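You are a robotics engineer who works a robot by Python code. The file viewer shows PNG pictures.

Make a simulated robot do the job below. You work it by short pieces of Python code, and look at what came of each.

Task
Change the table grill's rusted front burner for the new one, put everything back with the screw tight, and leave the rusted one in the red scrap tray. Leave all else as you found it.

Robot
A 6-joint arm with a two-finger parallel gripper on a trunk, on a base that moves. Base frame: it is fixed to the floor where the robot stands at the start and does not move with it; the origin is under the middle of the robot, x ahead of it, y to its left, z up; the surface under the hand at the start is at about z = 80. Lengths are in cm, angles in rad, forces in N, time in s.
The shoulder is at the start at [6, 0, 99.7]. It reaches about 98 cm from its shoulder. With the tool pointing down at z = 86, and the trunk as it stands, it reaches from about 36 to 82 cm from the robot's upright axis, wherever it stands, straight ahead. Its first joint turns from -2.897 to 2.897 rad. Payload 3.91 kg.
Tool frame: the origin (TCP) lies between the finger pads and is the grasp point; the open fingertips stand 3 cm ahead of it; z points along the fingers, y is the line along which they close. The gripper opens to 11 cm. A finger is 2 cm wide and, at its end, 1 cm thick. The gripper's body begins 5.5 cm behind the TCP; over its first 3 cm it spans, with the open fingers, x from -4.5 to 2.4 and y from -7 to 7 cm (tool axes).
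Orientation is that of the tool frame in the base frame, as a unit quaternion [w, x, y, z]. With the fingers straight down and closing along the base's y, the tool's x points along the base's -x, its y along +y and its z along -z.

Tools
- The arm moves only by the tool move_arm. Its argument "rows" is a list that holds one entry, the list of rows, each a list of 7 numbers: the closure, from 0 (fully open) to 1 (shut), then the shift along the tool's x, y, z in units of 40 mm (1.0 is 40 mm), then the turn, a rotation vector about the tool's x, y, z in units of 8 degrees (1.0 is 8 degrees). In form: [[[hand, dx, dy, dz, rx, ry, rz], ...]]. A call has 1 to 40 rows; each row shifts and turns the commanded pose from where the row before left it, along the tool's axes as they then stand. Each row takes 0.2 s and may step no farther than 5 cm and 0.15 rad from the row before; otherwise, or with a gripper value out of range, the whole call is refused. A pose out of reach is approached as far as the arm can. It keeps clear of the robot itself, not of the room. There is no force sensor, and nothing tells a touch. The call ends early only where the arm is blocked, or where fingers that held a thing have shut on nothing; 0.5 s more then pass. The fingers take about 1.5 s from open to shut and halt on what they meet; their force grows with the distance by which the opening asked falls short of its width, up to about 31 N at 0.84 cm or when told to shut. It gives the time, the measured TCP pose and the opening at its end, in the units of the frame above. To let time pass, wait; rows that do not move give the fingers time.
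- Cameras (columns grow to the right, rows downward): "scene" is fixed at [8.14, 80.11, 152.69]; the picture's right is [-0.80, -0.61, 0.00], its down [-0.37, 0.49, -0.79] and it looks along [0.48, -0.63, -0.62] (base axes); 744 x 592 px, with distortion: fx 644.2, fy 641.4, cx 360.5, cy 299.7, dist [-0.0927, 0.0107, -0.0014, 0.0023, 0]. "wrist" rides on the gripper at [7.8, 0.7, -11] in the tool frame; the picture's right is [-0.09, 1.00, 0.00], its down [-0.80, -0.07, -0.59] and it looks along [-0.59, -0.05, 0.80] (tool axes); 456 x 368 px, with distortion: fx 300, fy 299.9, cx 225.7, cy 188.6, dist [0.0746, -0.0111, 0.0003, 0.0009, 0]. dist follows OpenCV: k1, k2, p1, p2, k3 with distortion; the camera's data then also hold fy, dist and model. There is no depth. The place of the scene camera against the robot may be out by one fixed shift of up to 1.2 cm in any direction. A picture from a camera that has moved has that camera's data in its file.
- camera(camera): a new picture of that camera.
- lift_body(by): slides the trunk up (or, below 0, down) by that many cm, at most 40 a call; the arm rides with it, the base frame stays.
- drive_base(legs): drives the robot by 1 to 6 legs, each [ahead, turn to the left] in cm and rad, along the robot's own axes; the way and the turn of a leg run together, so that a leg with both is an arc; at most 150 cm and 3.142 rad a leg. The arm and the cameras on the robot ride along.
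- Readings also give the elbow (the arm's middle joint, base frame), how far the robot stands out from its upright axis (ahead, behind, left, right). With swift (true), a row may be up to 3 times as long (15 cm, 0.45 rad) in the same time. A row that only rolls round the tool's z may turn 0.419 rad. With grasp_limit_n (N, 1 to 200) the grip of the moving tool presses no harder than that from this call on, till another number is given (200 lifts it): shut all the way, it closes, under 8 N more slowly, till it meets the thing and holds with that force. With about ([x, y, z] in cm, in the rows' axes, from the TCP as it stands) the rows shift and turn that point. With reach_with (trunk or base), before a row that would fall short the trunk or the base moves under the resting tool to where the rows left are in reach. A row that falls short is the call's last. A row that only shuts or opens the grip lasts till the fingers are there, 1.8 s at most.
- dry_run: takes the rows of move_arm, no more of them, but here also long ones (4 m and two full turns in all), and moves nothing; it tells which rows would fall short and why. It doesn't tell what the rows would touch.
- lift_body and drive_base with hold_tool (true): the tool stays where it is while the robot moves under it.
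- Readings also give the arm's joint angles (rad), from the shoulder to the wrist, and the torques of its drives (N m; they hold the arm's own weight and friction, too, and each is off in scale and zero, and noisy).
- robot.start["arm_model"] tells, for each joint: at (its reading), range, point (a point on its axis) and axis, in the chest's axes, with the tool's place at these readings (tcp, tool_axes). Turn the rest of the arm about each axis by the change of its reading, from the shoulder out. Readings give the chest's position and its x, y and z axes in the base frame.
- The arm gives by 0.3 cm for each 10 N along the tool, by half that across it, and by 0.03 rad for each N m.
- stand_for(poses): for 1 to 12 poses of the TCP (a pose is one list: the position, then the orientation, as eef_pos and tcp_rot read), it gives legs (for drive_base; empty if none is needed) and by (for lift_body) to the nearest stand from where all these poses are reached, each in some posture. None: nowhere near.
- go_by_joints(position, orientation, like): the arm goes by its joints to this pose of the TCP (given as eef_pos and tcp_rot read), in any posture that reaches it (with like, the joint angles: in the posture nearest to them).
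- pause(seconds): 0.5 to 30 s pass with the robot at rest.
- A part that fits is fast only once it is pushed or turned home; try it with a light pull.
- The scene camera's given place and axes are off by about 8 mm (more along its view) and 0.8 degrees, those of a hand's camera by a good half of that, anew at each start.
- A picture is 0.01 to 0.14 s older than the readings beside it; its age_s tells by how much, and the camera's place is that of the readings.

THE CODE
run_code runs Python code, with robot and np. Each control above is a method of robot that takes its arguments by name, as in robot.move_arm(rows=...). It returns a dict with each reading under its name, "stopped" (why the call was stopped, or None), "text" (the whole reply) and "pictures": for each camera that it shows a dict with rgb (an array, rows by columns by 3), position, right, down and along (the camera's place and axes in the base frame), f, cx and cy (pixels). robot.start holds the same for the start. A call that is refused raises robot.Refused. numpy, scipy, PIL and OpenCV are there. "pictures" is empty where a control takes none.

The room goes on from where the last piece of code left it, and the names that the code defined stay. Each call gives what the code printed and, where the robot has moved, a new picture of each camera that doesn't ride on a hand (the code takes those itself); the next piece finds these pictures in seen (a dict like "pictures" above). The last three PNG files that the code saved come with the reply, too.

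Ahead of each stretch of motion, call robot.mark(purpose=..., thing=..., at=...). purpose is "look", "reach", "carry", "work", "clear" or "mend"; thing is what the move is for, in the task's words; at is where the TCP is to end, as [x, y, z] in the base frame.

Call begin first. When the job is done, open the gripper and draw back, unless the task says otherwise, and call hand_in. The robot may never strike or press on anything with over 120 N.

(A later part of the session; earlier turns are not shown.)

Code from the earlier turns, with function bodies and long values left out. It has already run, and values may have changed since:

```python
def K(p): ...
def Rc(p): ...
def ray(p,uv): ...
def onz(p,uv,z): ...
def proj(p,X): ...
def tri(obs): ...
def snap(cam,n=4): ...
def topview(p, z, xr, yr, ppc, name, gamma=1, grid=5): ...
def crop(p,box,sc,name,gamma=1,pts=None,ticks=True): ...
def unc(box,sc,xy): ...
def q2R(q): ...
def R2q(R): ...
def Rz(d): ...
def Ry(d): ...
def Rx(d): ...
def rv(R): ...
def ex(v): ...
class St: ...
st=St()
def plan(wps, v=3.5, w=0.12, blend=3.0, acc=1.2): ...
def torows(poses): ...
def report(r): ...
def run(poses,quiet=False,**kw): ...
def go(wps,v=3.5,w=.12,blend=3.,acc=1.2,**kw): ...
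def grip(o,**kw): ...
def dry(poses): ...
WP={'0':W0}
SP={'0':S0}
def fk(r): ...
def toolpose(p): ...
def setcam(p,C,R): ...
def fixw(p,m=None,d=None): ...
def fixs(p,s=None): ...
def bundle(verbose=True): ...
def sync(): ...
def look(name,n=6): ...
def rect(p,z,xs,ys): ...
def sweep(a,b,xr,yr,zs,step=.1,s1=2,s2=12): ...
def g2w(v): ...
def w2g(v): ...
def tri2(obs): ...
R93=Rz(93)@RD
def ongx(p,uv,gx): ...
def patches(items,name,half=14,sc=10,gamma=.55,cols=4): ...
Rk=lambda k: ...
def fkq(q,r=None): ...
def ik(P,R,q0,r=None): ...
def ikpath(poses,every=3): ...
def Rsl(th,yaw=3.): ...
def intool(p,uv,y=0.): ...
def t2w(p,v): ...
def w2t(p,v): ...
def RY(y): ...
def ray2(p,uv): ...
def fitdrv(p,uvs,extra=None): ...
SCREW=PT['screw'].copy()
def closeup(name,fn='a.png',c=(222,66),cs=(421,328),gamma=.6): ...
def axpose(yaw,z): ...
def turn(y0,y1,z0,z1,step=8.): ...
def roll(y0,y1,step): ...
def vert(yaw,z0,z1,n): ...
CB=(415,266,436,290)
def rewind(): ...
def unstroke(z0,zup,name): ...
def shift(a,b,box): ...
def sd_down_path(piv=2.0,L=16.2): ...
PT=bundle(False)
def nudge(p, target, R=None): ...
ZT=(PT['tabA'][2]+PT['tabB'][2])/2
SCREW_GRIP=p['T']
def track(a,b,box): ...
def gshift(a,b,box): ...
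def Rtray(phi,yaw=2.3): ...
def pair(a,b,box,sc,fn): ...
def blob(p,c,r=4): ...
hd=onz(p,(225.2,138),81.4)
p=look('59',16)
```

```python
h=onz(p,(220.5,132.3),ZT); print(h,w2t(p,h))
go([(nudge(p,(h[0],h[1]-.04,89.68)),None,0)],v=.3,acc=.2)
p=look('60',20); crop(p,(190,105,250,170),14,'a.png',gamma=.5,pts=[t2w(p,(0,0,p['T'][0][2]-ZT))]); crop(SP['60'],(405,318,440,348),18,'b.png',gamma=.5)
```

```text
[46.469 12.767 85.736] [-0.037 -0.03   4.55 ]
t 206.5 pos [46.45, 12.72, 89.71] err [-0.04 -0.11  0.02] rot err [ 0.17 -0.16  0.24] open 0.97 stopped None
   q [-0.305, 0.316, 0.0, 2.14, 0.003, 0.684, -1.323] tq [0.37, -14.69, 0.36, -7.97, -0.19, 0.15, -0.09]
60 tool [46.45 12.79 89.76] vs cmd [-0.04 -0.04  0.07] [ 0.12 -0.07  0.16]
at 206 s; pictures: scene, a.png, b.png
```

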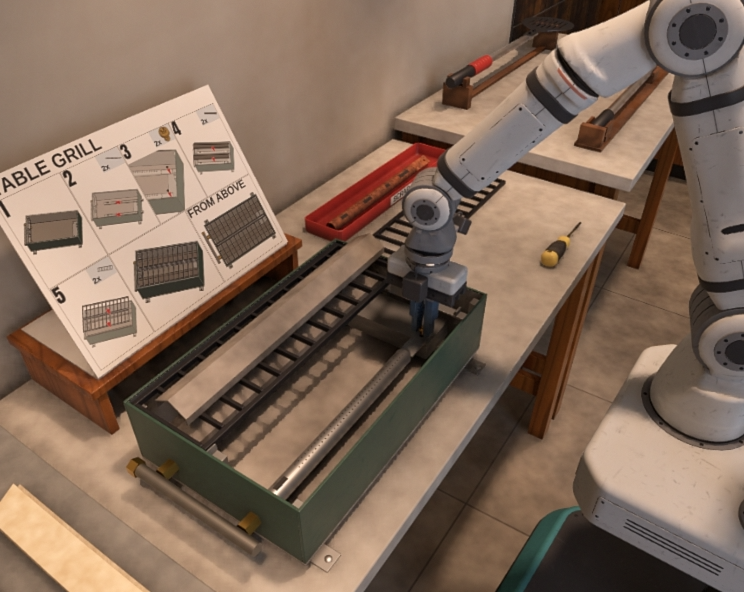

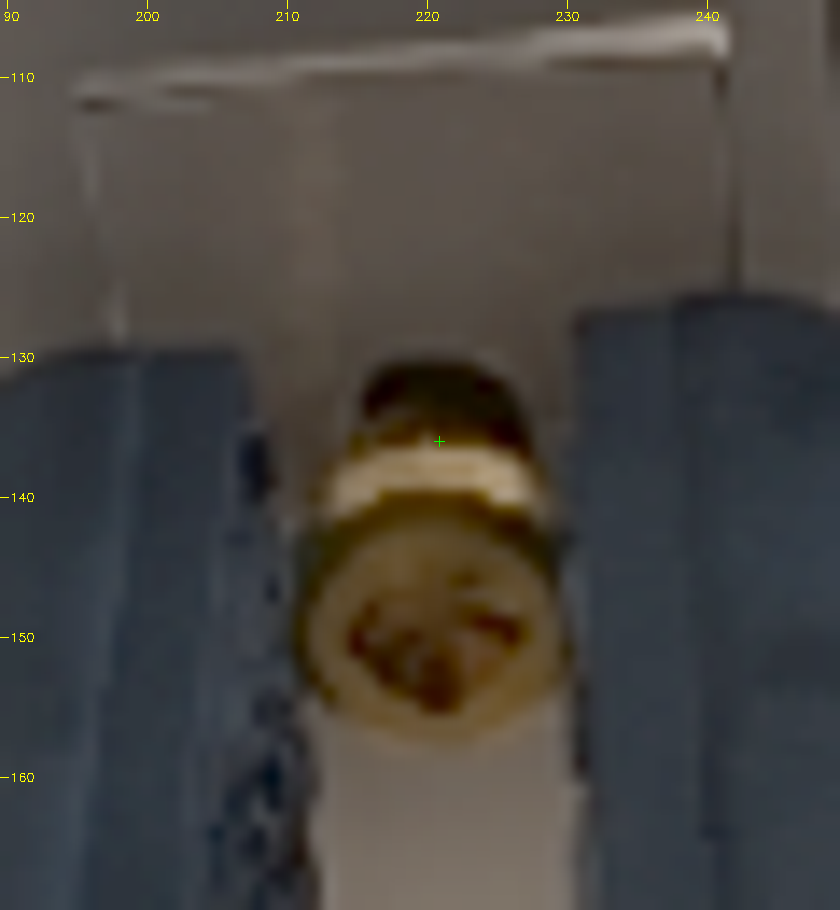

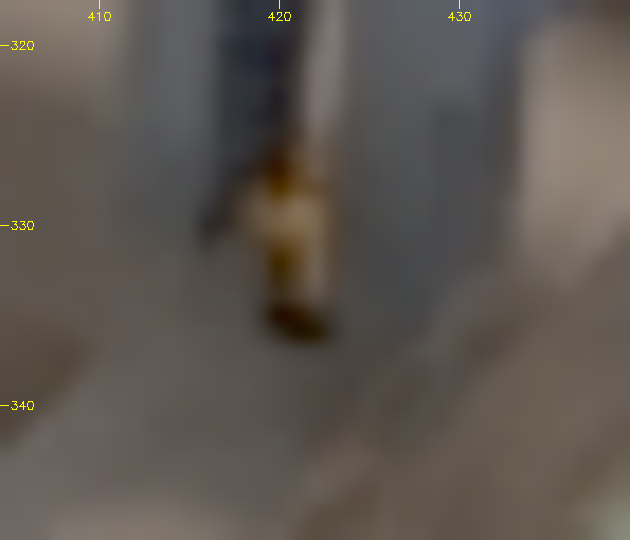

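```python
go([(st.P+(0,-.03,-.86),None,0)],v=.22,acc=.12)
p=look('61',16); crop(p,(190,105,250,170),14,'a.png',gamma=.5,pts=[t2w(p,(0,0,p['T'][0][2]-ZT))]); print(gshift(WP['60'],p,(212,144,229,158)), SCREW_GRIP[0])
```

```text
t 207.7 pos [46.56, 12.77, 88.94] err [ 0.07 -0.03  0.11] rot err [ 0.25 -0.07  0.24] open 0.98 stopped None
   q [-0.305, 0.333, 0.0, 2.145, 0.005, 0.661, -1.325] tq [0.45, -15.8, 0.28, -7.42, -0.32, 0.02, -0.06]
61 tool [46.49 12.8  88.91] vs cmd [0.01 0.01 0.07] [ 0.17 -0.02  0.18]
[0.371 0.674 0.731] [46.43  12.791 88.88 ]
at 208 s; pictures: scene, a.png
```

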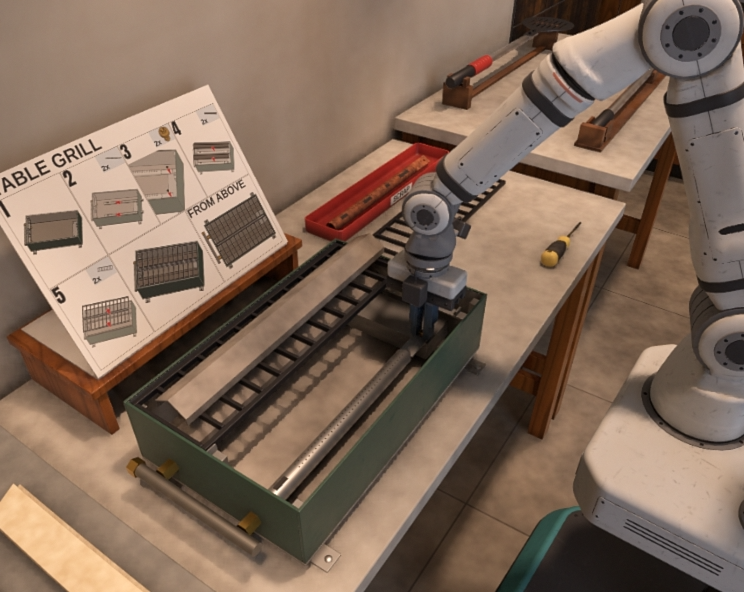

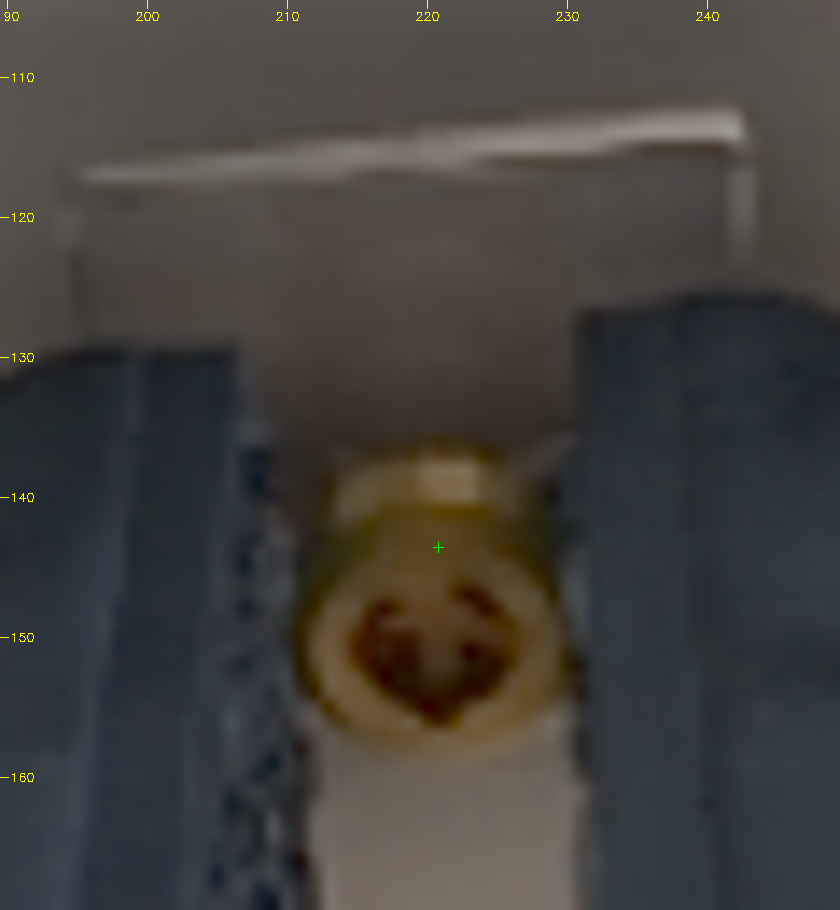

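```python
robot.mark(purpose='clear',thing='screw',at=[46.5,12.8,99])
grip(2.3,grasp_limit_n=200); p=look('62',10); crop(p,(190,105,250,170),10,'a.png',gamma=.5)
q=WP['34o']; print(onz(q,[(212,0),(213,57)],80.9),onz(q,(212,205),81.5), onz(WP['18'],[(215,0),(217,57)],80.9),onz(WP['18'],(222.5,203),81.5))
sync()
robot.mark(purpose='reach',thing='screwdriver',at=[41.1,-27,82.2])
go([((46.5,12.7,99.5),R93,2.6),((44,-6,100),Rsl(76),4.8),((41.1,-25.5,89),Rsl(30,3.5),4.8),((41.1,-26.6,85.5),Rsl(24,3.5),4.8)],v=3.8,w=.14,blend=3.5,acc=.8)
p=look('63',10); topview(p,81.3,(36,47),(-48,-22),45,'b.png',gamma=.8,grid=1); crop(p,(120,0,340,250),3.5,'c.png',gamma=.7)
```

```text
t 208.5 pos [46.6, 12.66, 88.81] err [ 0.11 -0.14 -0.02] rot err [ 0.25 -0.07  0.24] open 2.31 stopped None
   q [-0.302, 0.333, 0.0, 2.143, 0.005, 0.661, -1.326] tq [-0.25, -15.64, 0.13, -7.22, -0.31, -0.02, -0.06]
62 tool [46.59 12.71 88.89] vs cmd [ 0.1  -0.08  0.06] [ 0.21 -0.1   0.09]
[[ 41.71  -42.552  80.9  ]
 [ 41.468 -36.647  80.9  ]] [ 41.129 -26.148  81.5  ] [[ 42.006 -42.71   80.9  ]
 [ 41.629 -36.849  80.9  ]] [ 40.898 -26.517  81.5  ]
t 212.6 pos [40.87, -26.58, 85.53] err [-0.23  0.02  0.03] rot err [-0.02 -0.31 -0.11] open 4.7 stopped None
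   q [0.23, 0.618, 0.0, 2.396, -1.803, 1.119, -0.131] tq [-0.44, -17.09, 0.2, -3.74, -0.39, 1.09, -0.09]
63 tool [ 40.92 -26.63  85.55] vs cmd [-0.18 -0.03  0.05] [ 0.01 -0.26 -0.16]
at 213 s; pictures: scene, a.png, b.png, c.png
```

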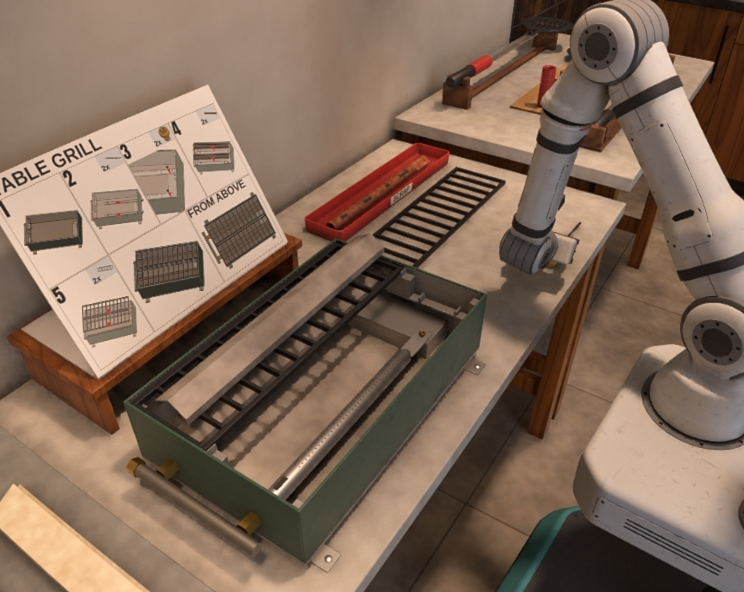

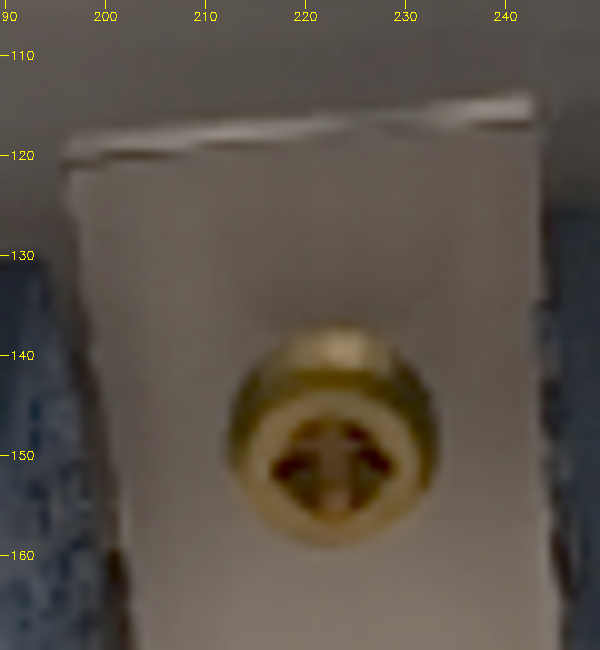

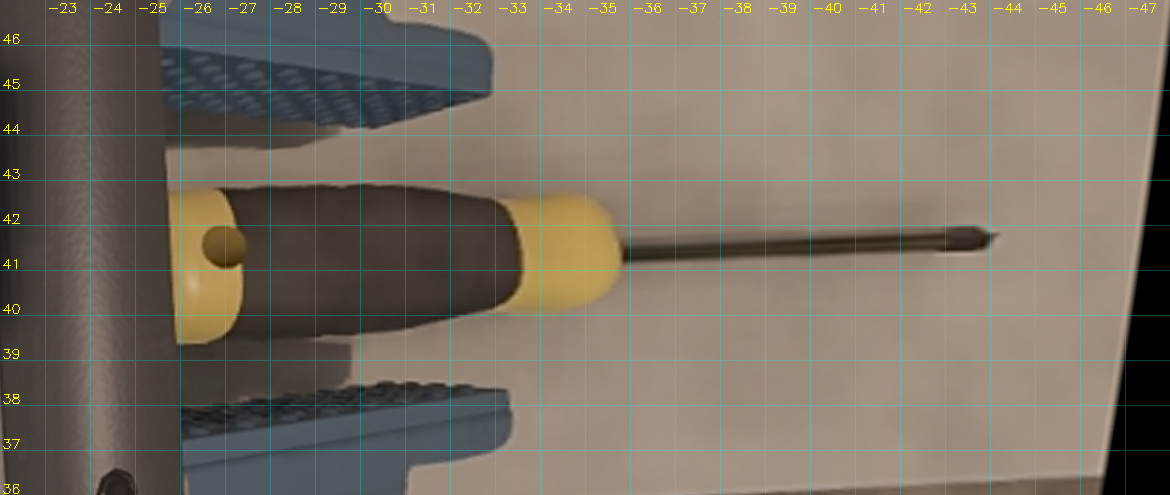

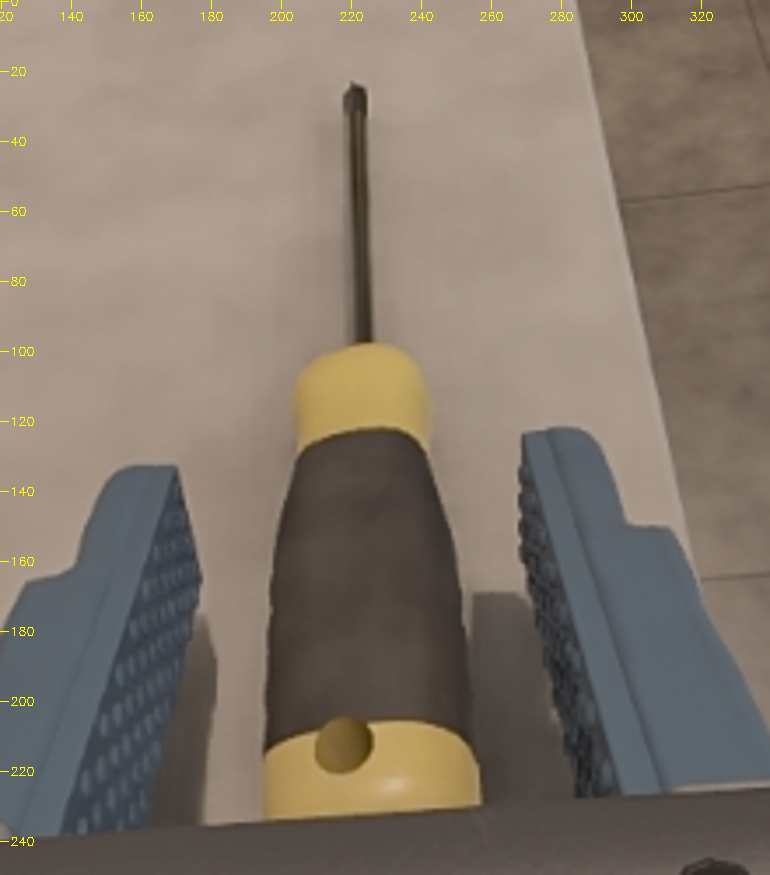

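```python
hw=onz(p,(218,212.5),83.03); print(hw, w2g(onz(WP['20'],(221,49.8),92.9)))
go([(nudge(p,(41.14,hw[1]-.8,82.16)),Rsl(24,2.4),4.8)],v=1.2,acc=.35)
grip(0)
p=look('64',10); im=np.hstack([WP['18g']['rgb'][0:245,150:290],p['rgb'][0:245,150:290]]); crop(im,None,4,'a.png',gamma=.7)
```

```text
[ 41.293 -26.183  83.03 ] [  0.316 -22.832  92.9  ]
t 214.3 pos [41.08, -26.89, 82.06] err [-0.24  0.07 -0.05] rot err [ 0.02 -0.16  0.03] open 4.7 stopped None
   q [0.236, 0.723, 0.0, 2.358, -1.82, 1.136, -0.063] tq [0.04, -18.92, 0.36, -2.97, -0.22, 0.91, -0.15]
t 215.3 pos [41.11, -26.92, 82.05] err [-0.21  0.04 -0.06] rot err [ 0.02 -0.12 -0.2 ] open 3.27 stopped None
   q [0.236, 0.723, 0.0, 2.356, -1.819, 1.136, -0.066] tq [0.15, -17.97, 0.21, -3.36, -0.4, 0.82, -0.08]
64 tool [ 41.14 -26.98  82.13] vs cmd [-0.18 -0.03  0.01] [-0.01 -0.06 -0.17]
at 215 s; pictures: scene, a.png
```

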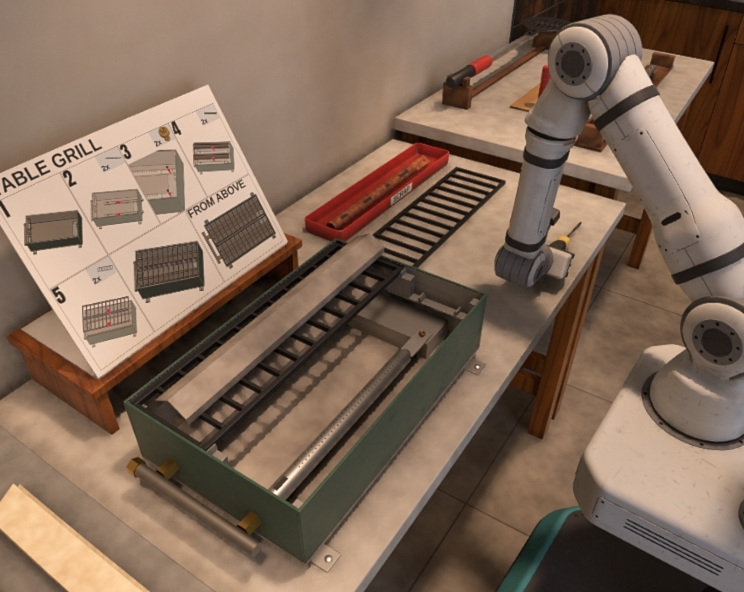

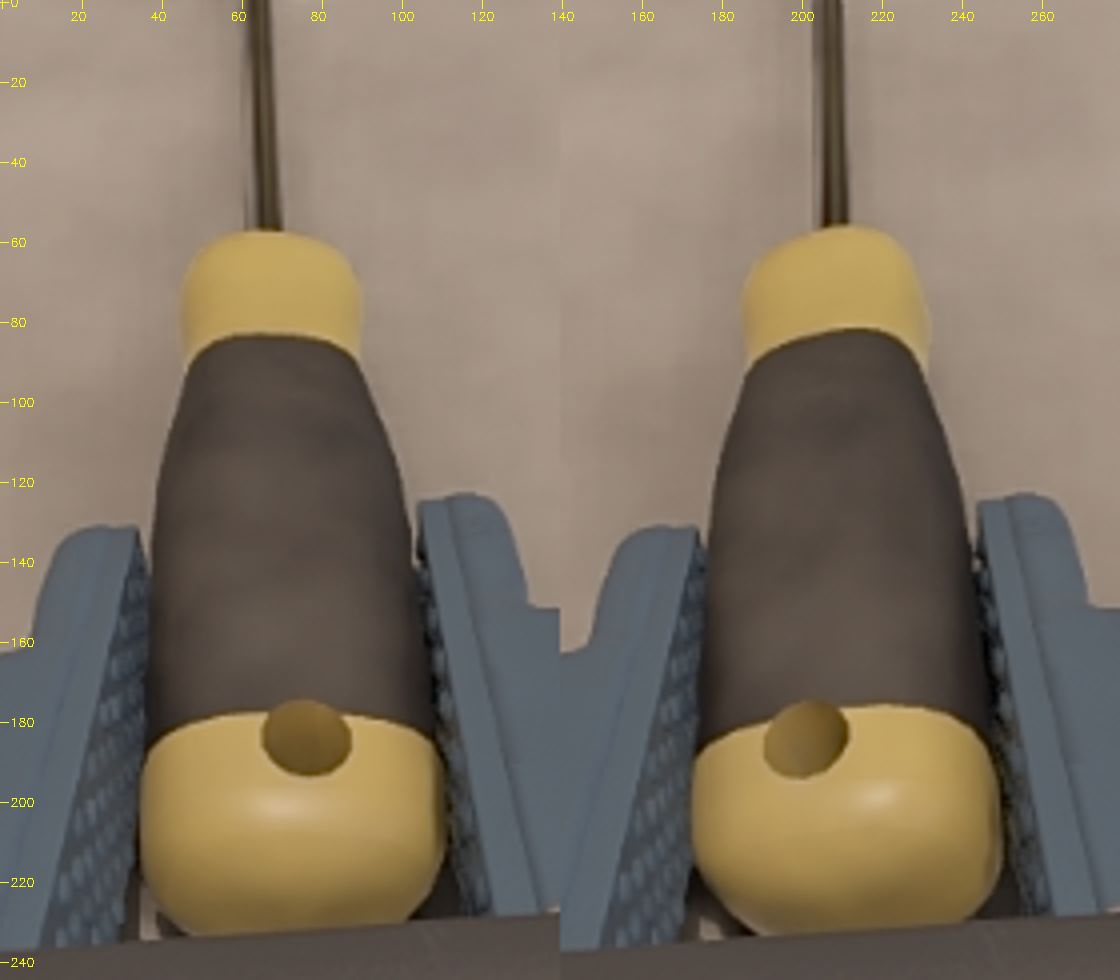

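```python
sync(); tip_t=np.array([5.95,0,17.1])
ps=plan([((41.2,-26.3,91),Rsl(28,3),0),((43.5,-10,110),Rsl(75),0),(g2w((0.1,-23,112.2)),R93,0),(g2w((0.1,-15.6,112.2)),R93,0),(g2w((0.1,-15.8,108.3)),R93,0,1.5)],v=3.8,w=.14,blend=3,acc=.8)
print(np.array([w2g(P+R@tip_t) for P,R,o in ps])[-12:].round(1))
tips=np.array([w2g(P+R@tip_t) for P,R,o in ps]); assert not np.any((tips[:,1]>-25)&(tips[:,1]<-22.3)&(tips[:,2]<93.9))
robot.mark(purpose='carry',thing='screwdriver',at=list(g2w((0.1,-15.8,108.3))))
run(ps)
robot.mark(purpose='work',thing='screwdriver',at=list(g2w((0.1,-22.85,108.6))))
go([(g2w((0.1,-22.85,108.6)),R93,0)],v=.8,acc=.3)
p=look('65',10); im=np.hstack([WP['21']['rgb'][0:245,150:290],p['rgb'][0:245,150:290]]); crop(im,None,4,'a.png',gamma=.7)
```

```text
[[ -4.7 -54.9  93.1]
 [ -4.2 -50.6  94.5]
 [ -3.3 -45.9  95. ]
 [ -2.4 -41.4  94.9]
 [ -1.5 -36.8  94.9]
 [ -0.5 -32.1  95. ]
 [  0.  -27.8  95.1]
 [  0.1 -24.4  95.1]
 [  0.1 -22.1  94.4]
 [  0.1 -21.7  92.8]
 [  0.1 -21.7  91.6]
 [  0.1 -21.8  91.2]]
t 220.1 pos [46.47, 13.82, 108.16] err [ 0.04  0.14 -0.14] rot err [-0.24 -0.25 -0.  ] open 3.27 stopped None
   q [-0.332, 0.082, 0.0, 1.878, -0.005, 1.18, -1.29] tq [0.31, -12.58, 0.46, -10.24, -0.28, 0.17, -0.03]
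t 223.0 pos [46.73, 6.78, 108.49] err [-0.07  0.14 -0.11] rot err [ 0.74 -0.39 -0.08] open 3.16 stopped None
   q [-0.159, 0.042, 0.0, 1.916, 0.014, 1.176, -1.47] tq [2.39, -11.34, 0.34, -9.28, -1.59, 0.49, -0.12]
65 tool [ 46.73   6.81 108.52] vs cmd [-0.07  0.18 -0.08] [ 0.76 -0.31 -0.05]
at 223 s; pictures: scene, a.png
```

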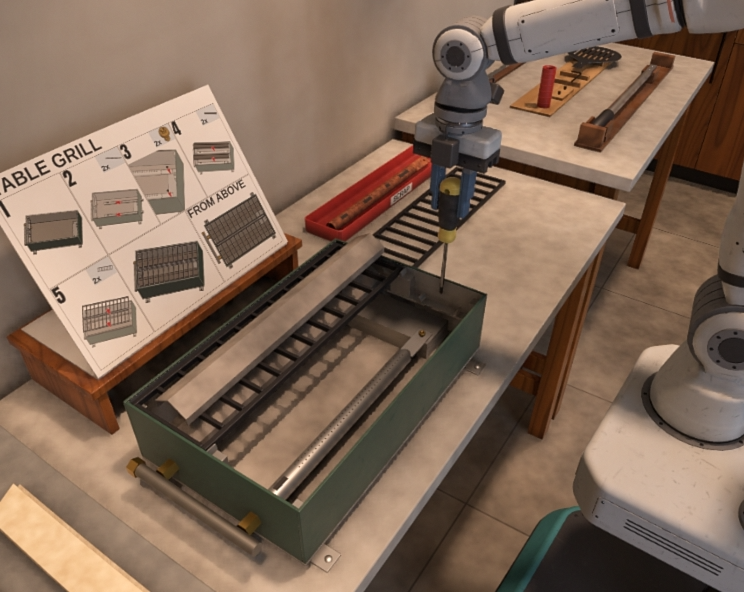

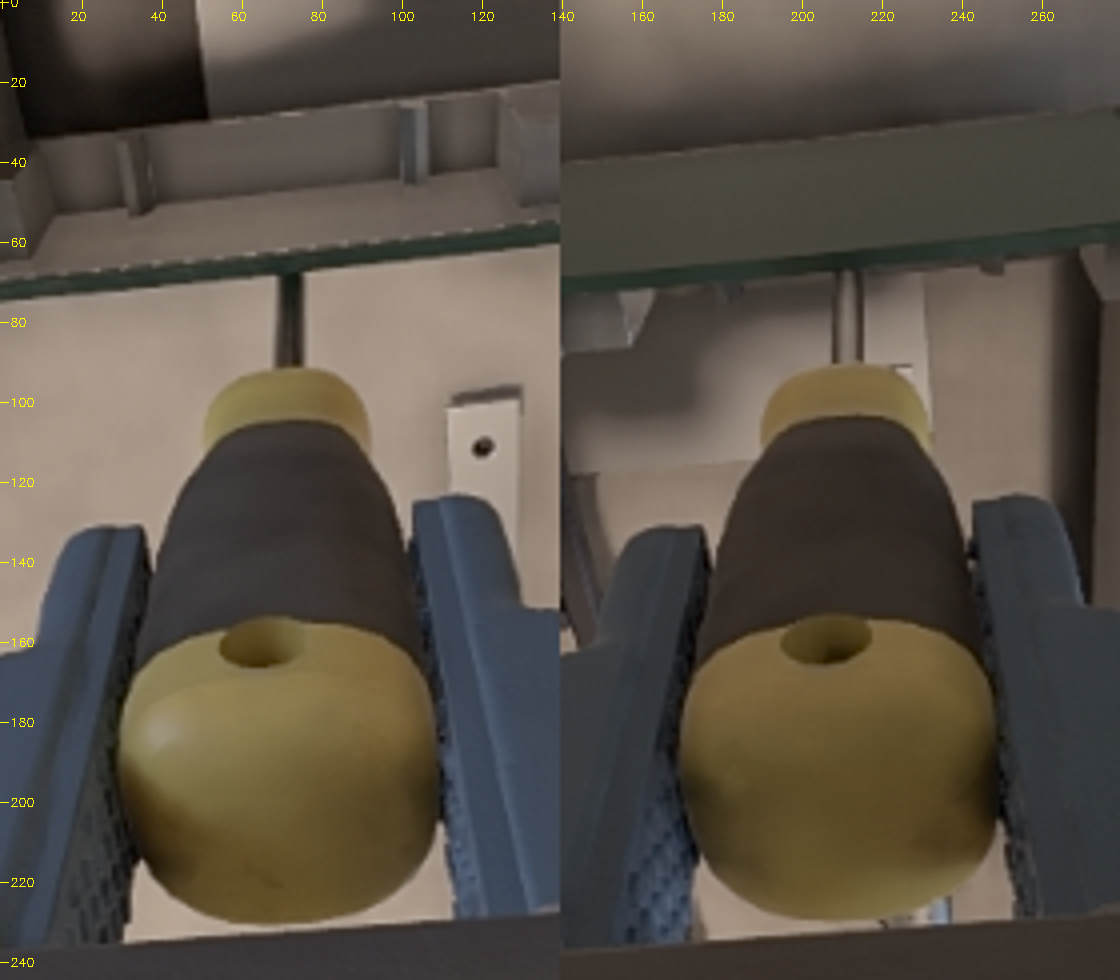

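```python
hd=onz(WP['62'],(222.8,151.2),86.4); print(hd)
robot.mark(purpose='reach',thing='screw',at=[46.46,12.8,104.3])
go([(g2w((0.1,-19,108.4)),RY(130),0),((46.48,12.76,105.1),RY(185),0)],v=2,w=.14,acc=.6,blend=1.5)
p=look('66',20); closeup('66','a.png'); print(w2t(p,hd))
```

```text
[46.492 12.785 86.4  ]
t 226.4 pos [46.41, 12.77, 105.03] err [-0.07  0.01 -0.07] rot err [ 0.   -0.11  0.39] open 3.16 stopped None
   q [-0.309, 0.099, 0.0, 1.948, -0.003, 1.093, -2.927] tq [0.32, -12.58, 0.39, -9.35, -0.21, -0.12, -0.07]
66 tool [ 46.39  12.82 105.01] vs cmd [-0.09  0.06 -0.09] [-0.11 -0.17  0.4 ]
[ 0.042  0.004 18.608]
at 226 s; pictures: scene, a.png
```

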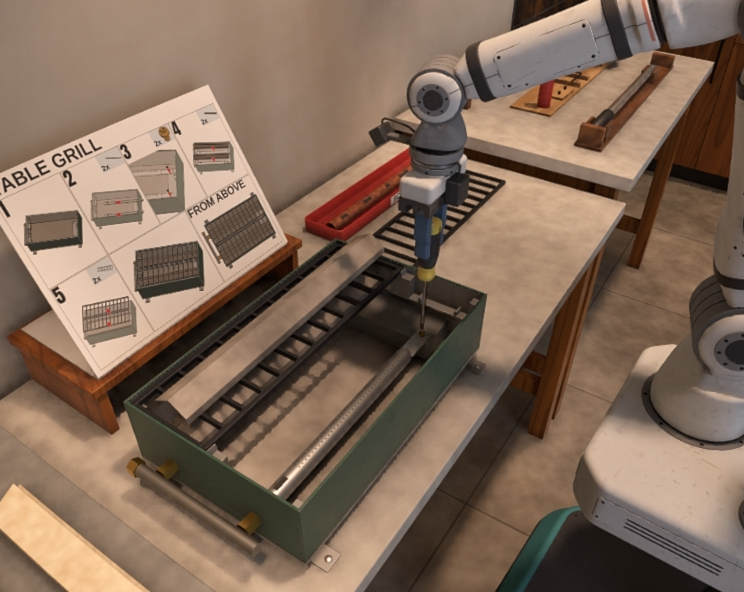

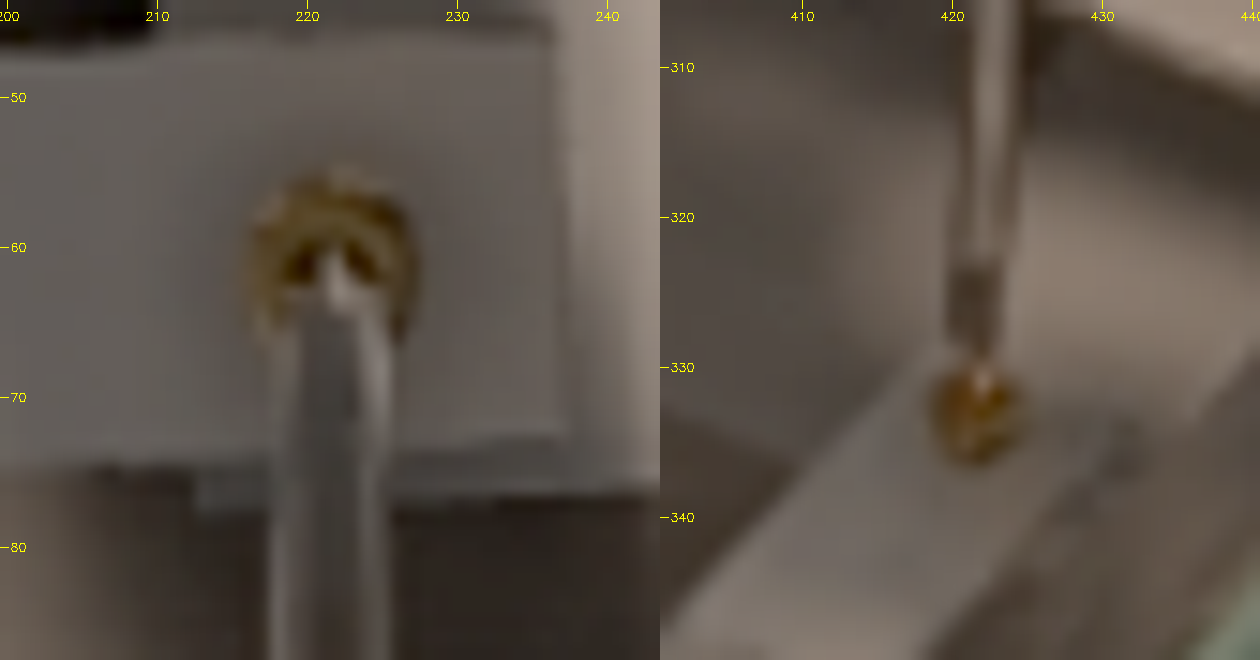

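```python
AX=st.P[:2].copy()+(0,.02); TIP=np.array([0,0,18.2])
robot.mark(purpose='work',thing='screw',at=[AX[0],AX[1],104.0])
run(vert(185,st.P[2],104.12,5))
p=look('67',10); closeup('67','a.png'); print('collar',shift(SP['26'],SP['67'],CB))
run([axpose(y,104.12) for y in roll(185,-145,14)])
p=look('68',10); closeup('68','b.png'); print('collar',shift(SP['26'],SP['68'],CB),'(24:',shift(SP['26'],SP['24'],CB))
```

```text
t 227.6 pos [46.38, 12.69, 104.49] err [-0.1  -0.09  0.37] rot err [0.11 0.12 0.27] open 3.16 stopped None
   q [-0.305, 0.108, 0.0, 1.957, 0.003, 1.077, -2.932] tq [0.88, -8.65, 0.39, -7.12, -0.53, -0.46, -0.22]
67 tool [ 46.36  12.72 104.41] vs cmd [-0.12 -0.06  0.29] [0.12 0.09 0.31]
collar [ 0.296 -1.584]
t 233.0 pos [46.31, 12.75, 104.19] err [-0.17 -0.03  0.07] rot err [ 0.14 -0.07  0.28] open 3.16 stopped None
   q [-0.305, 0.105, 0.0, 1.962, 0.0, 1.072, 2.831] tq [-0.13, -9.99, 0.07, -8.0, -0.36, -0.02, -0.1]
68 tool [ 46.32  12.76 104.27] vs cmd [-0.16 -0.02  0.15] [ 0.11 -0.15  0.27]
collar [ 0.838 -0.872] (24: [0.327 0.055]
at 233 s; pictures: scene, a.png, b.png
```

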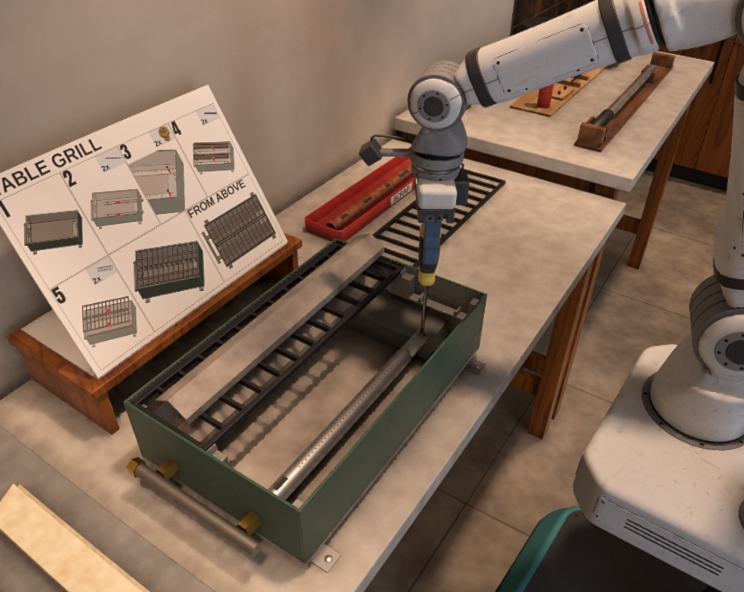

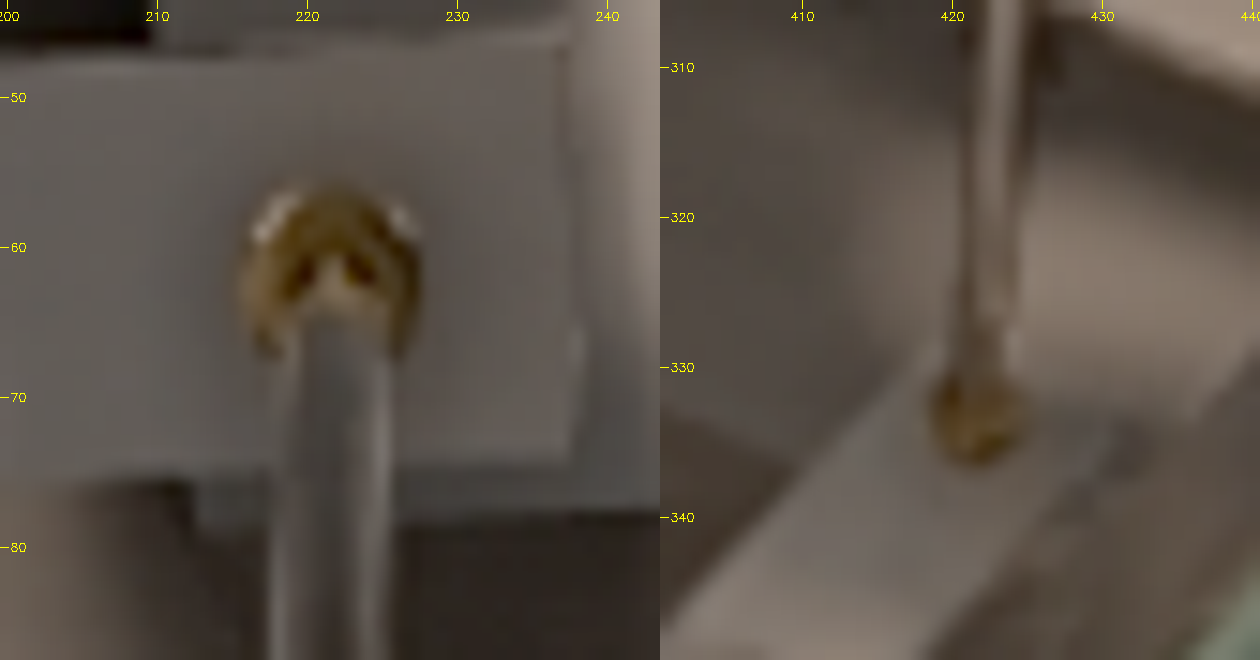

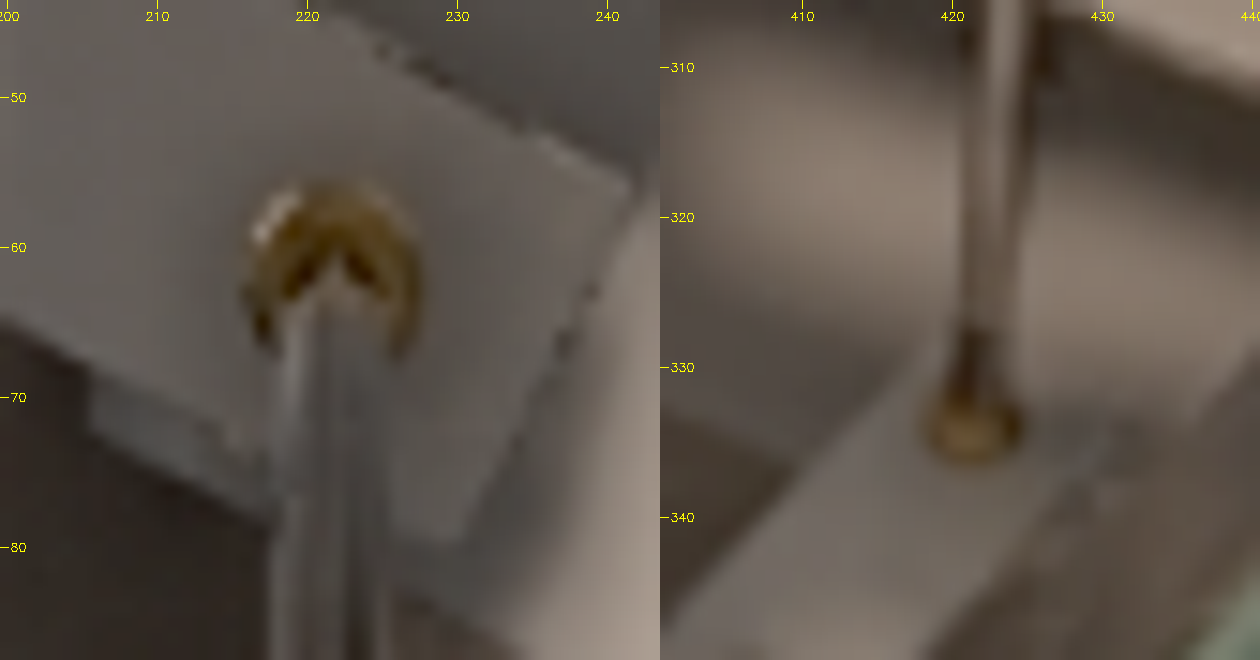

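```python
AX=AX+(.05,.02)
def restroke(z0,yend=-145):
    zup=z0+1.25
    run(vert(-145,st.P[2],zup,4)+[axpose(y,zup) for y in roll(-145,129,23)]+vert(129,zup,z0,5),quiet=True)
    run([axpose(y,z0) for y in roll(129,yend,14)])
restroke(103.95)
p=look('69',10); closeup('69','a.png'); print('collar',shift(SP['68'],SP['69'],CB))
```

```text
t 242.0 pos [46.46, 12.76, 104.13] err [-0.07 -0.04  0.18] rot err [-0.03  0.11  0.28] open 3.16 stopped None
   q [-0.305, 0.112, 0.0, 1.957, 0.002, 1.077, 2.831] tq [0.77, -10.15, 0.09, -6.89, -0.14, -0.15, -0.13]
69 tool [ 46.4   12.78 104.19] vs cmd [-0.13 -0.02  0.24] [0.01 0.15 0.21]
collar [-0.575  0.258]
at 242 s; pictures: scene, a.png
```

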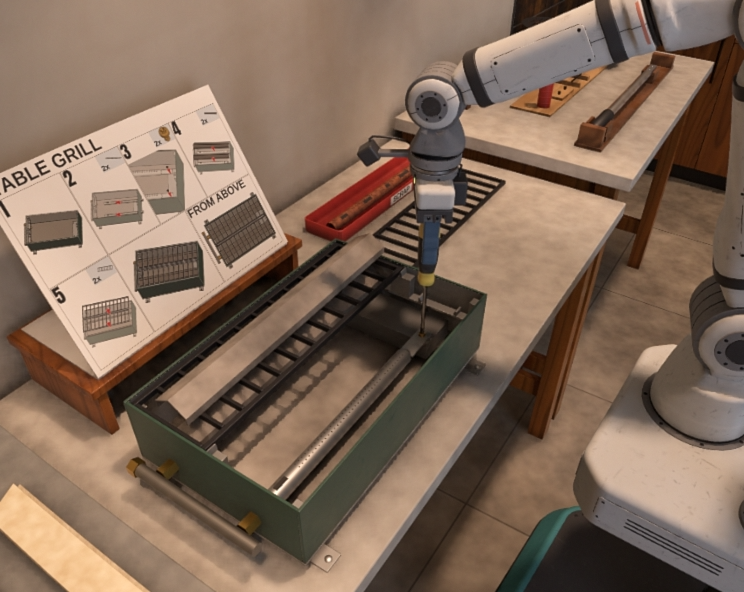

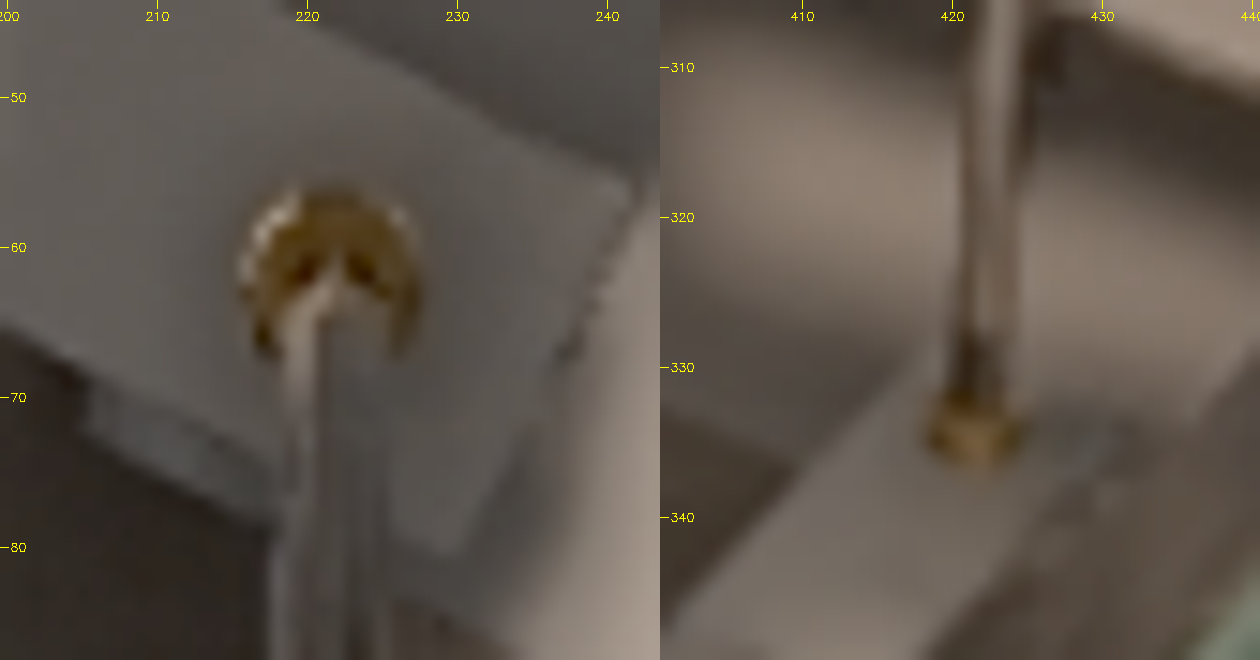

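```python
restroke(103.85)
p=look('70',10); closeup('70','a.png'); print('collar',shift(SP['68'],SP['70'],CB), 'handle',gshift(WP['68'],p,(200,150,232,170)))
```

```text
t 251.1 pos [46.47, 12.75, 104.09] err [-0.06 -0.05  0.24] rot err [0.07 0.14 0.17] open 3.16 stopped None
   q [-0.305, 0.112, 0.0, 1.958, 0.002, 1.073, 2.831] tq [0.1, -9.97, -0.02, -6.62, -0.19, -0.16, -0.13]
70 tool [ 46.49  12.73 104.09] vs cmd [-0.04 -0.07  0.24] [0.06 0.15 0.18]
collar [-0.509  0.723] handle [ 0.042 -0.067  0.982]
at 251 s; pictures: scene, a.png
```

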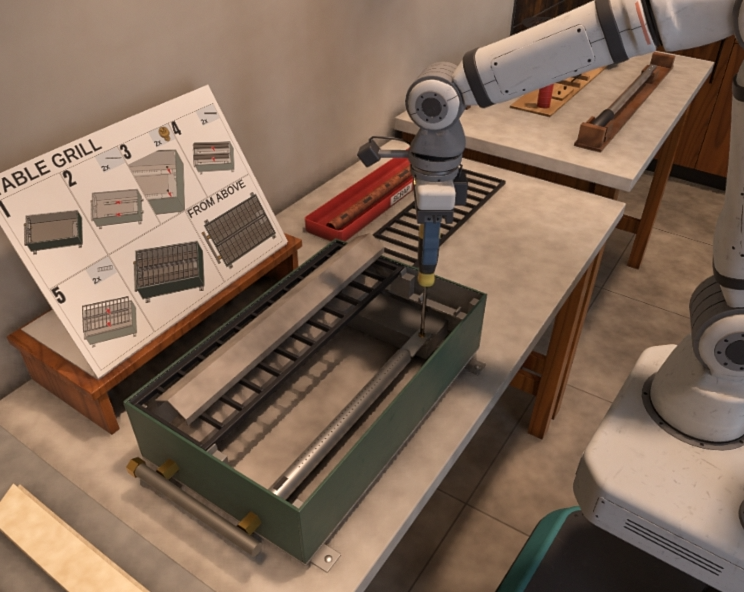

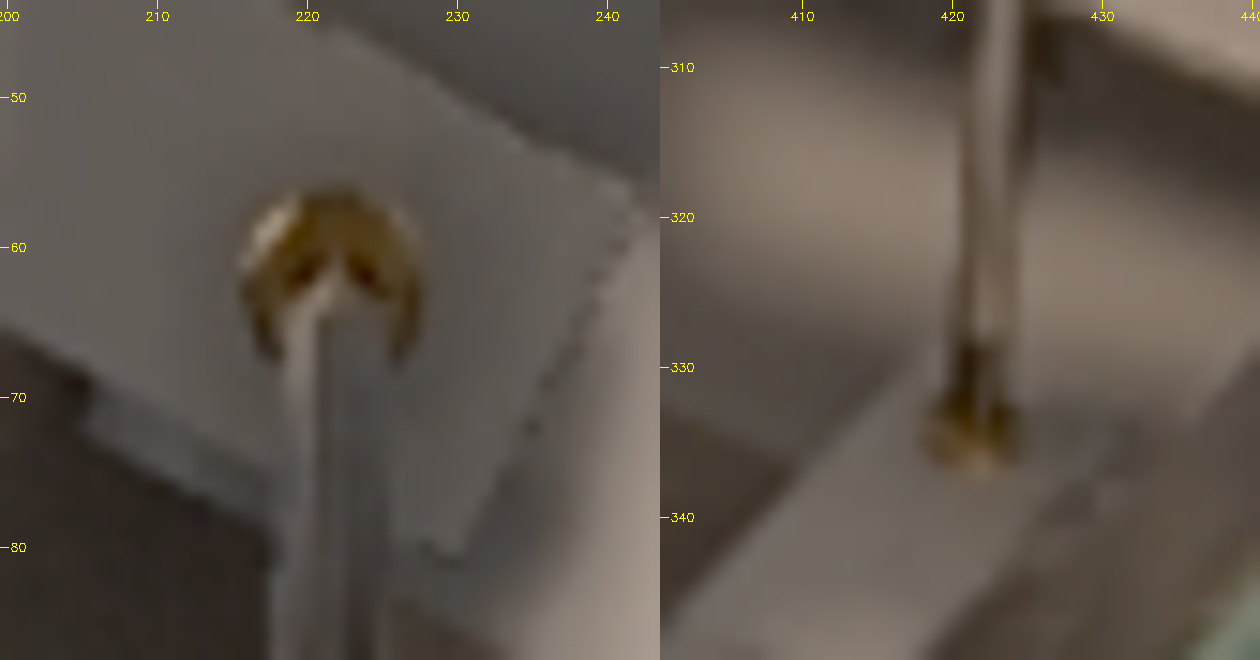

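```python
Z=103.62
restroke(Z,20); y=20
def tq(): return st.last['joint torques'][6]
def lag(): return np.degrees(rv(fk(st.last)[1]@st.R.T))[2]
while y>-145 and tq()<0.02:
    y1=max(-145,y-24); run([axpose((y+y1)/2,Z),axpose(y1,Z)],quiet=True); y=y1
    print(y,'tq',tq(),'lag',round(lag(),2),'z',round((st.last['eef_pos'][2]+fk(st.last)[0][2])/2,2),st.last['opening'])
p=look('71',10); closeup('71','a.png'); print('handle',gshift(WP['68'],p,(200,150,232,170))); crop(p,(120,0,340,250),3,'b.png',gamma=.7)
```

```text
t 257.9 pos [46.48, 12.78, 104.06] err [-0.05 -0.02  0.44] rot err [ 0.27 -0.19  0.15] open 3.16 stopped None
   q [-0.305, 0.112, 0.0, 1.962, 0.002, 1.068, -0.049] tq [0.23, -7.89, 0.05, -5.33, -0.16, -0.18, -0.07]
-4 tq -0.16 lag 0.17 z 104.08 3.16
-28 tq -0.07 lag 0.19 z 104.1 3.16
-52 tq -0.12 lag 0.18 z 104.08 3.16
-76 tq -0.1 lag 0.4 z 104.04 3.16
-100 tq -0.09 lag 0.51 z 104.12 3.16
-124 tq 0.17 lag 0.76 z 104.12 3.16
71 tool [ 46.38  12.73 104.1 ] vs cmd [-0.15 -0.07  0.48] [-0.08 -0.22  0.74]
handle [-0.039 -0.047  1.012]
at 262 s; pictures: scene, a.png, b.png
```

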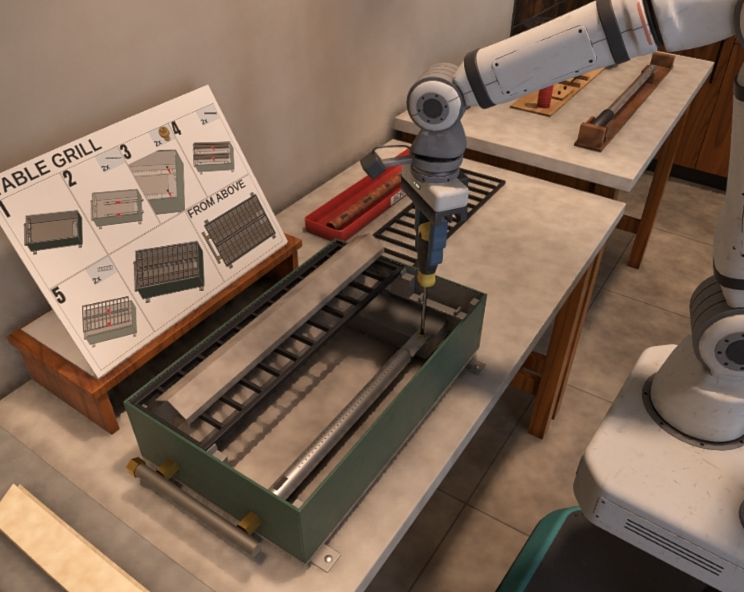

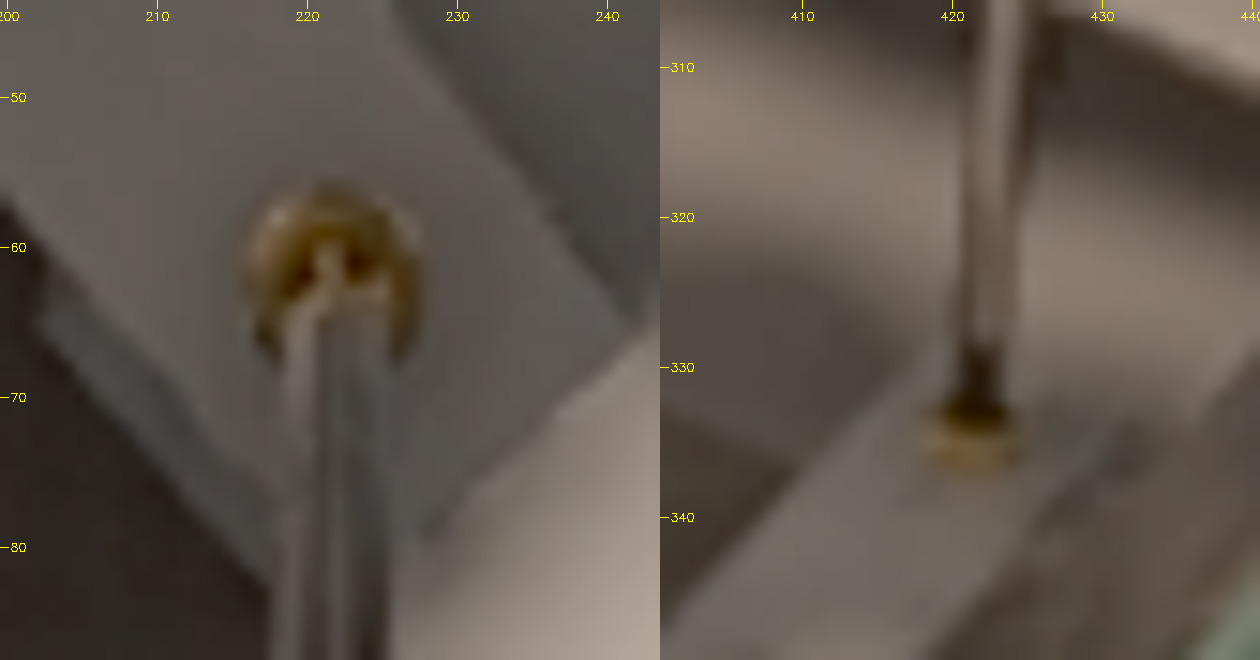

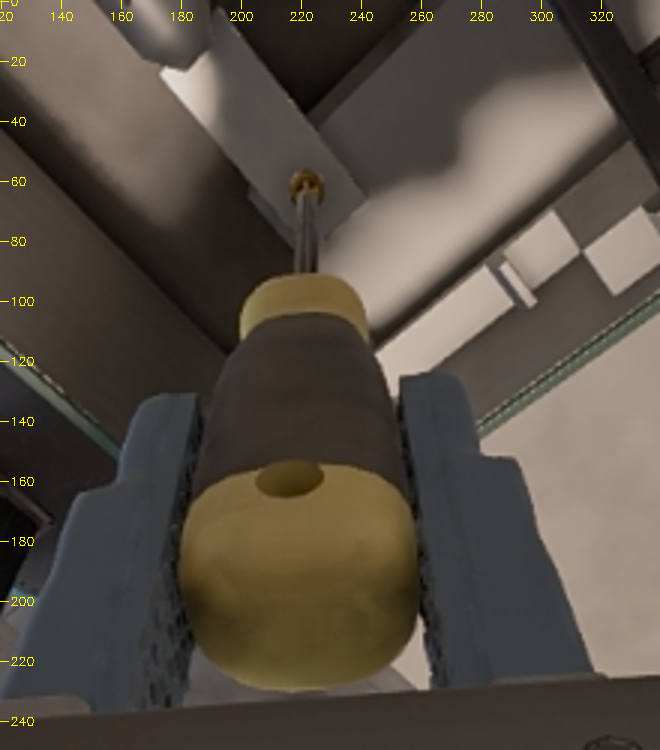

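```python
Z=103.5
while y>-148 and tq()<0.4:
    y=max(-148,y-8); run([axpose(y,Z)],quiet=True)
    print(y,'tq',tq(),'lag',round(lag(),2),'z',round((st.last['eef_pos'][2]+fk(st.last)[0][2])/2,2),st.last['opening'],st.last['joint torques'])
p=look('72',16); closeup('72','a.png'); print('handle',gshift(WP['68'],p,(200,150,232,170)),'collar',shift(SP['68'],SP['71'],CB),shift(SP['68'],SP['72'],CB))
```

```text
-132 tq 0.3 lag 1.17 z 104.11 3.16 [0.38, -5.95, 0.66, -5.12, 0.0, -0.4, 0.3]
-140 tq 0.39 lag 1.23 z 104.13 3.16 [0.86, -6.94, 0.3, -4.67, -0.09, -0.39, 0.39]
-148 tq 0.47 lag 1.27 z 104.01 3.16 [0.3, -7.33, 0.16, -5.38, 0.18, -0.54, 0.47]
72 tool [ 46.46  12.85 103.97] vs cmd [-0.07  0.05  0.47] [-0.21  0.08  1.27]
handle [-0.11  -0.029  1.046] collar [-0.272  0.999] [-0.856  1.151]
at 264 s; pictures: scene, a.png
```

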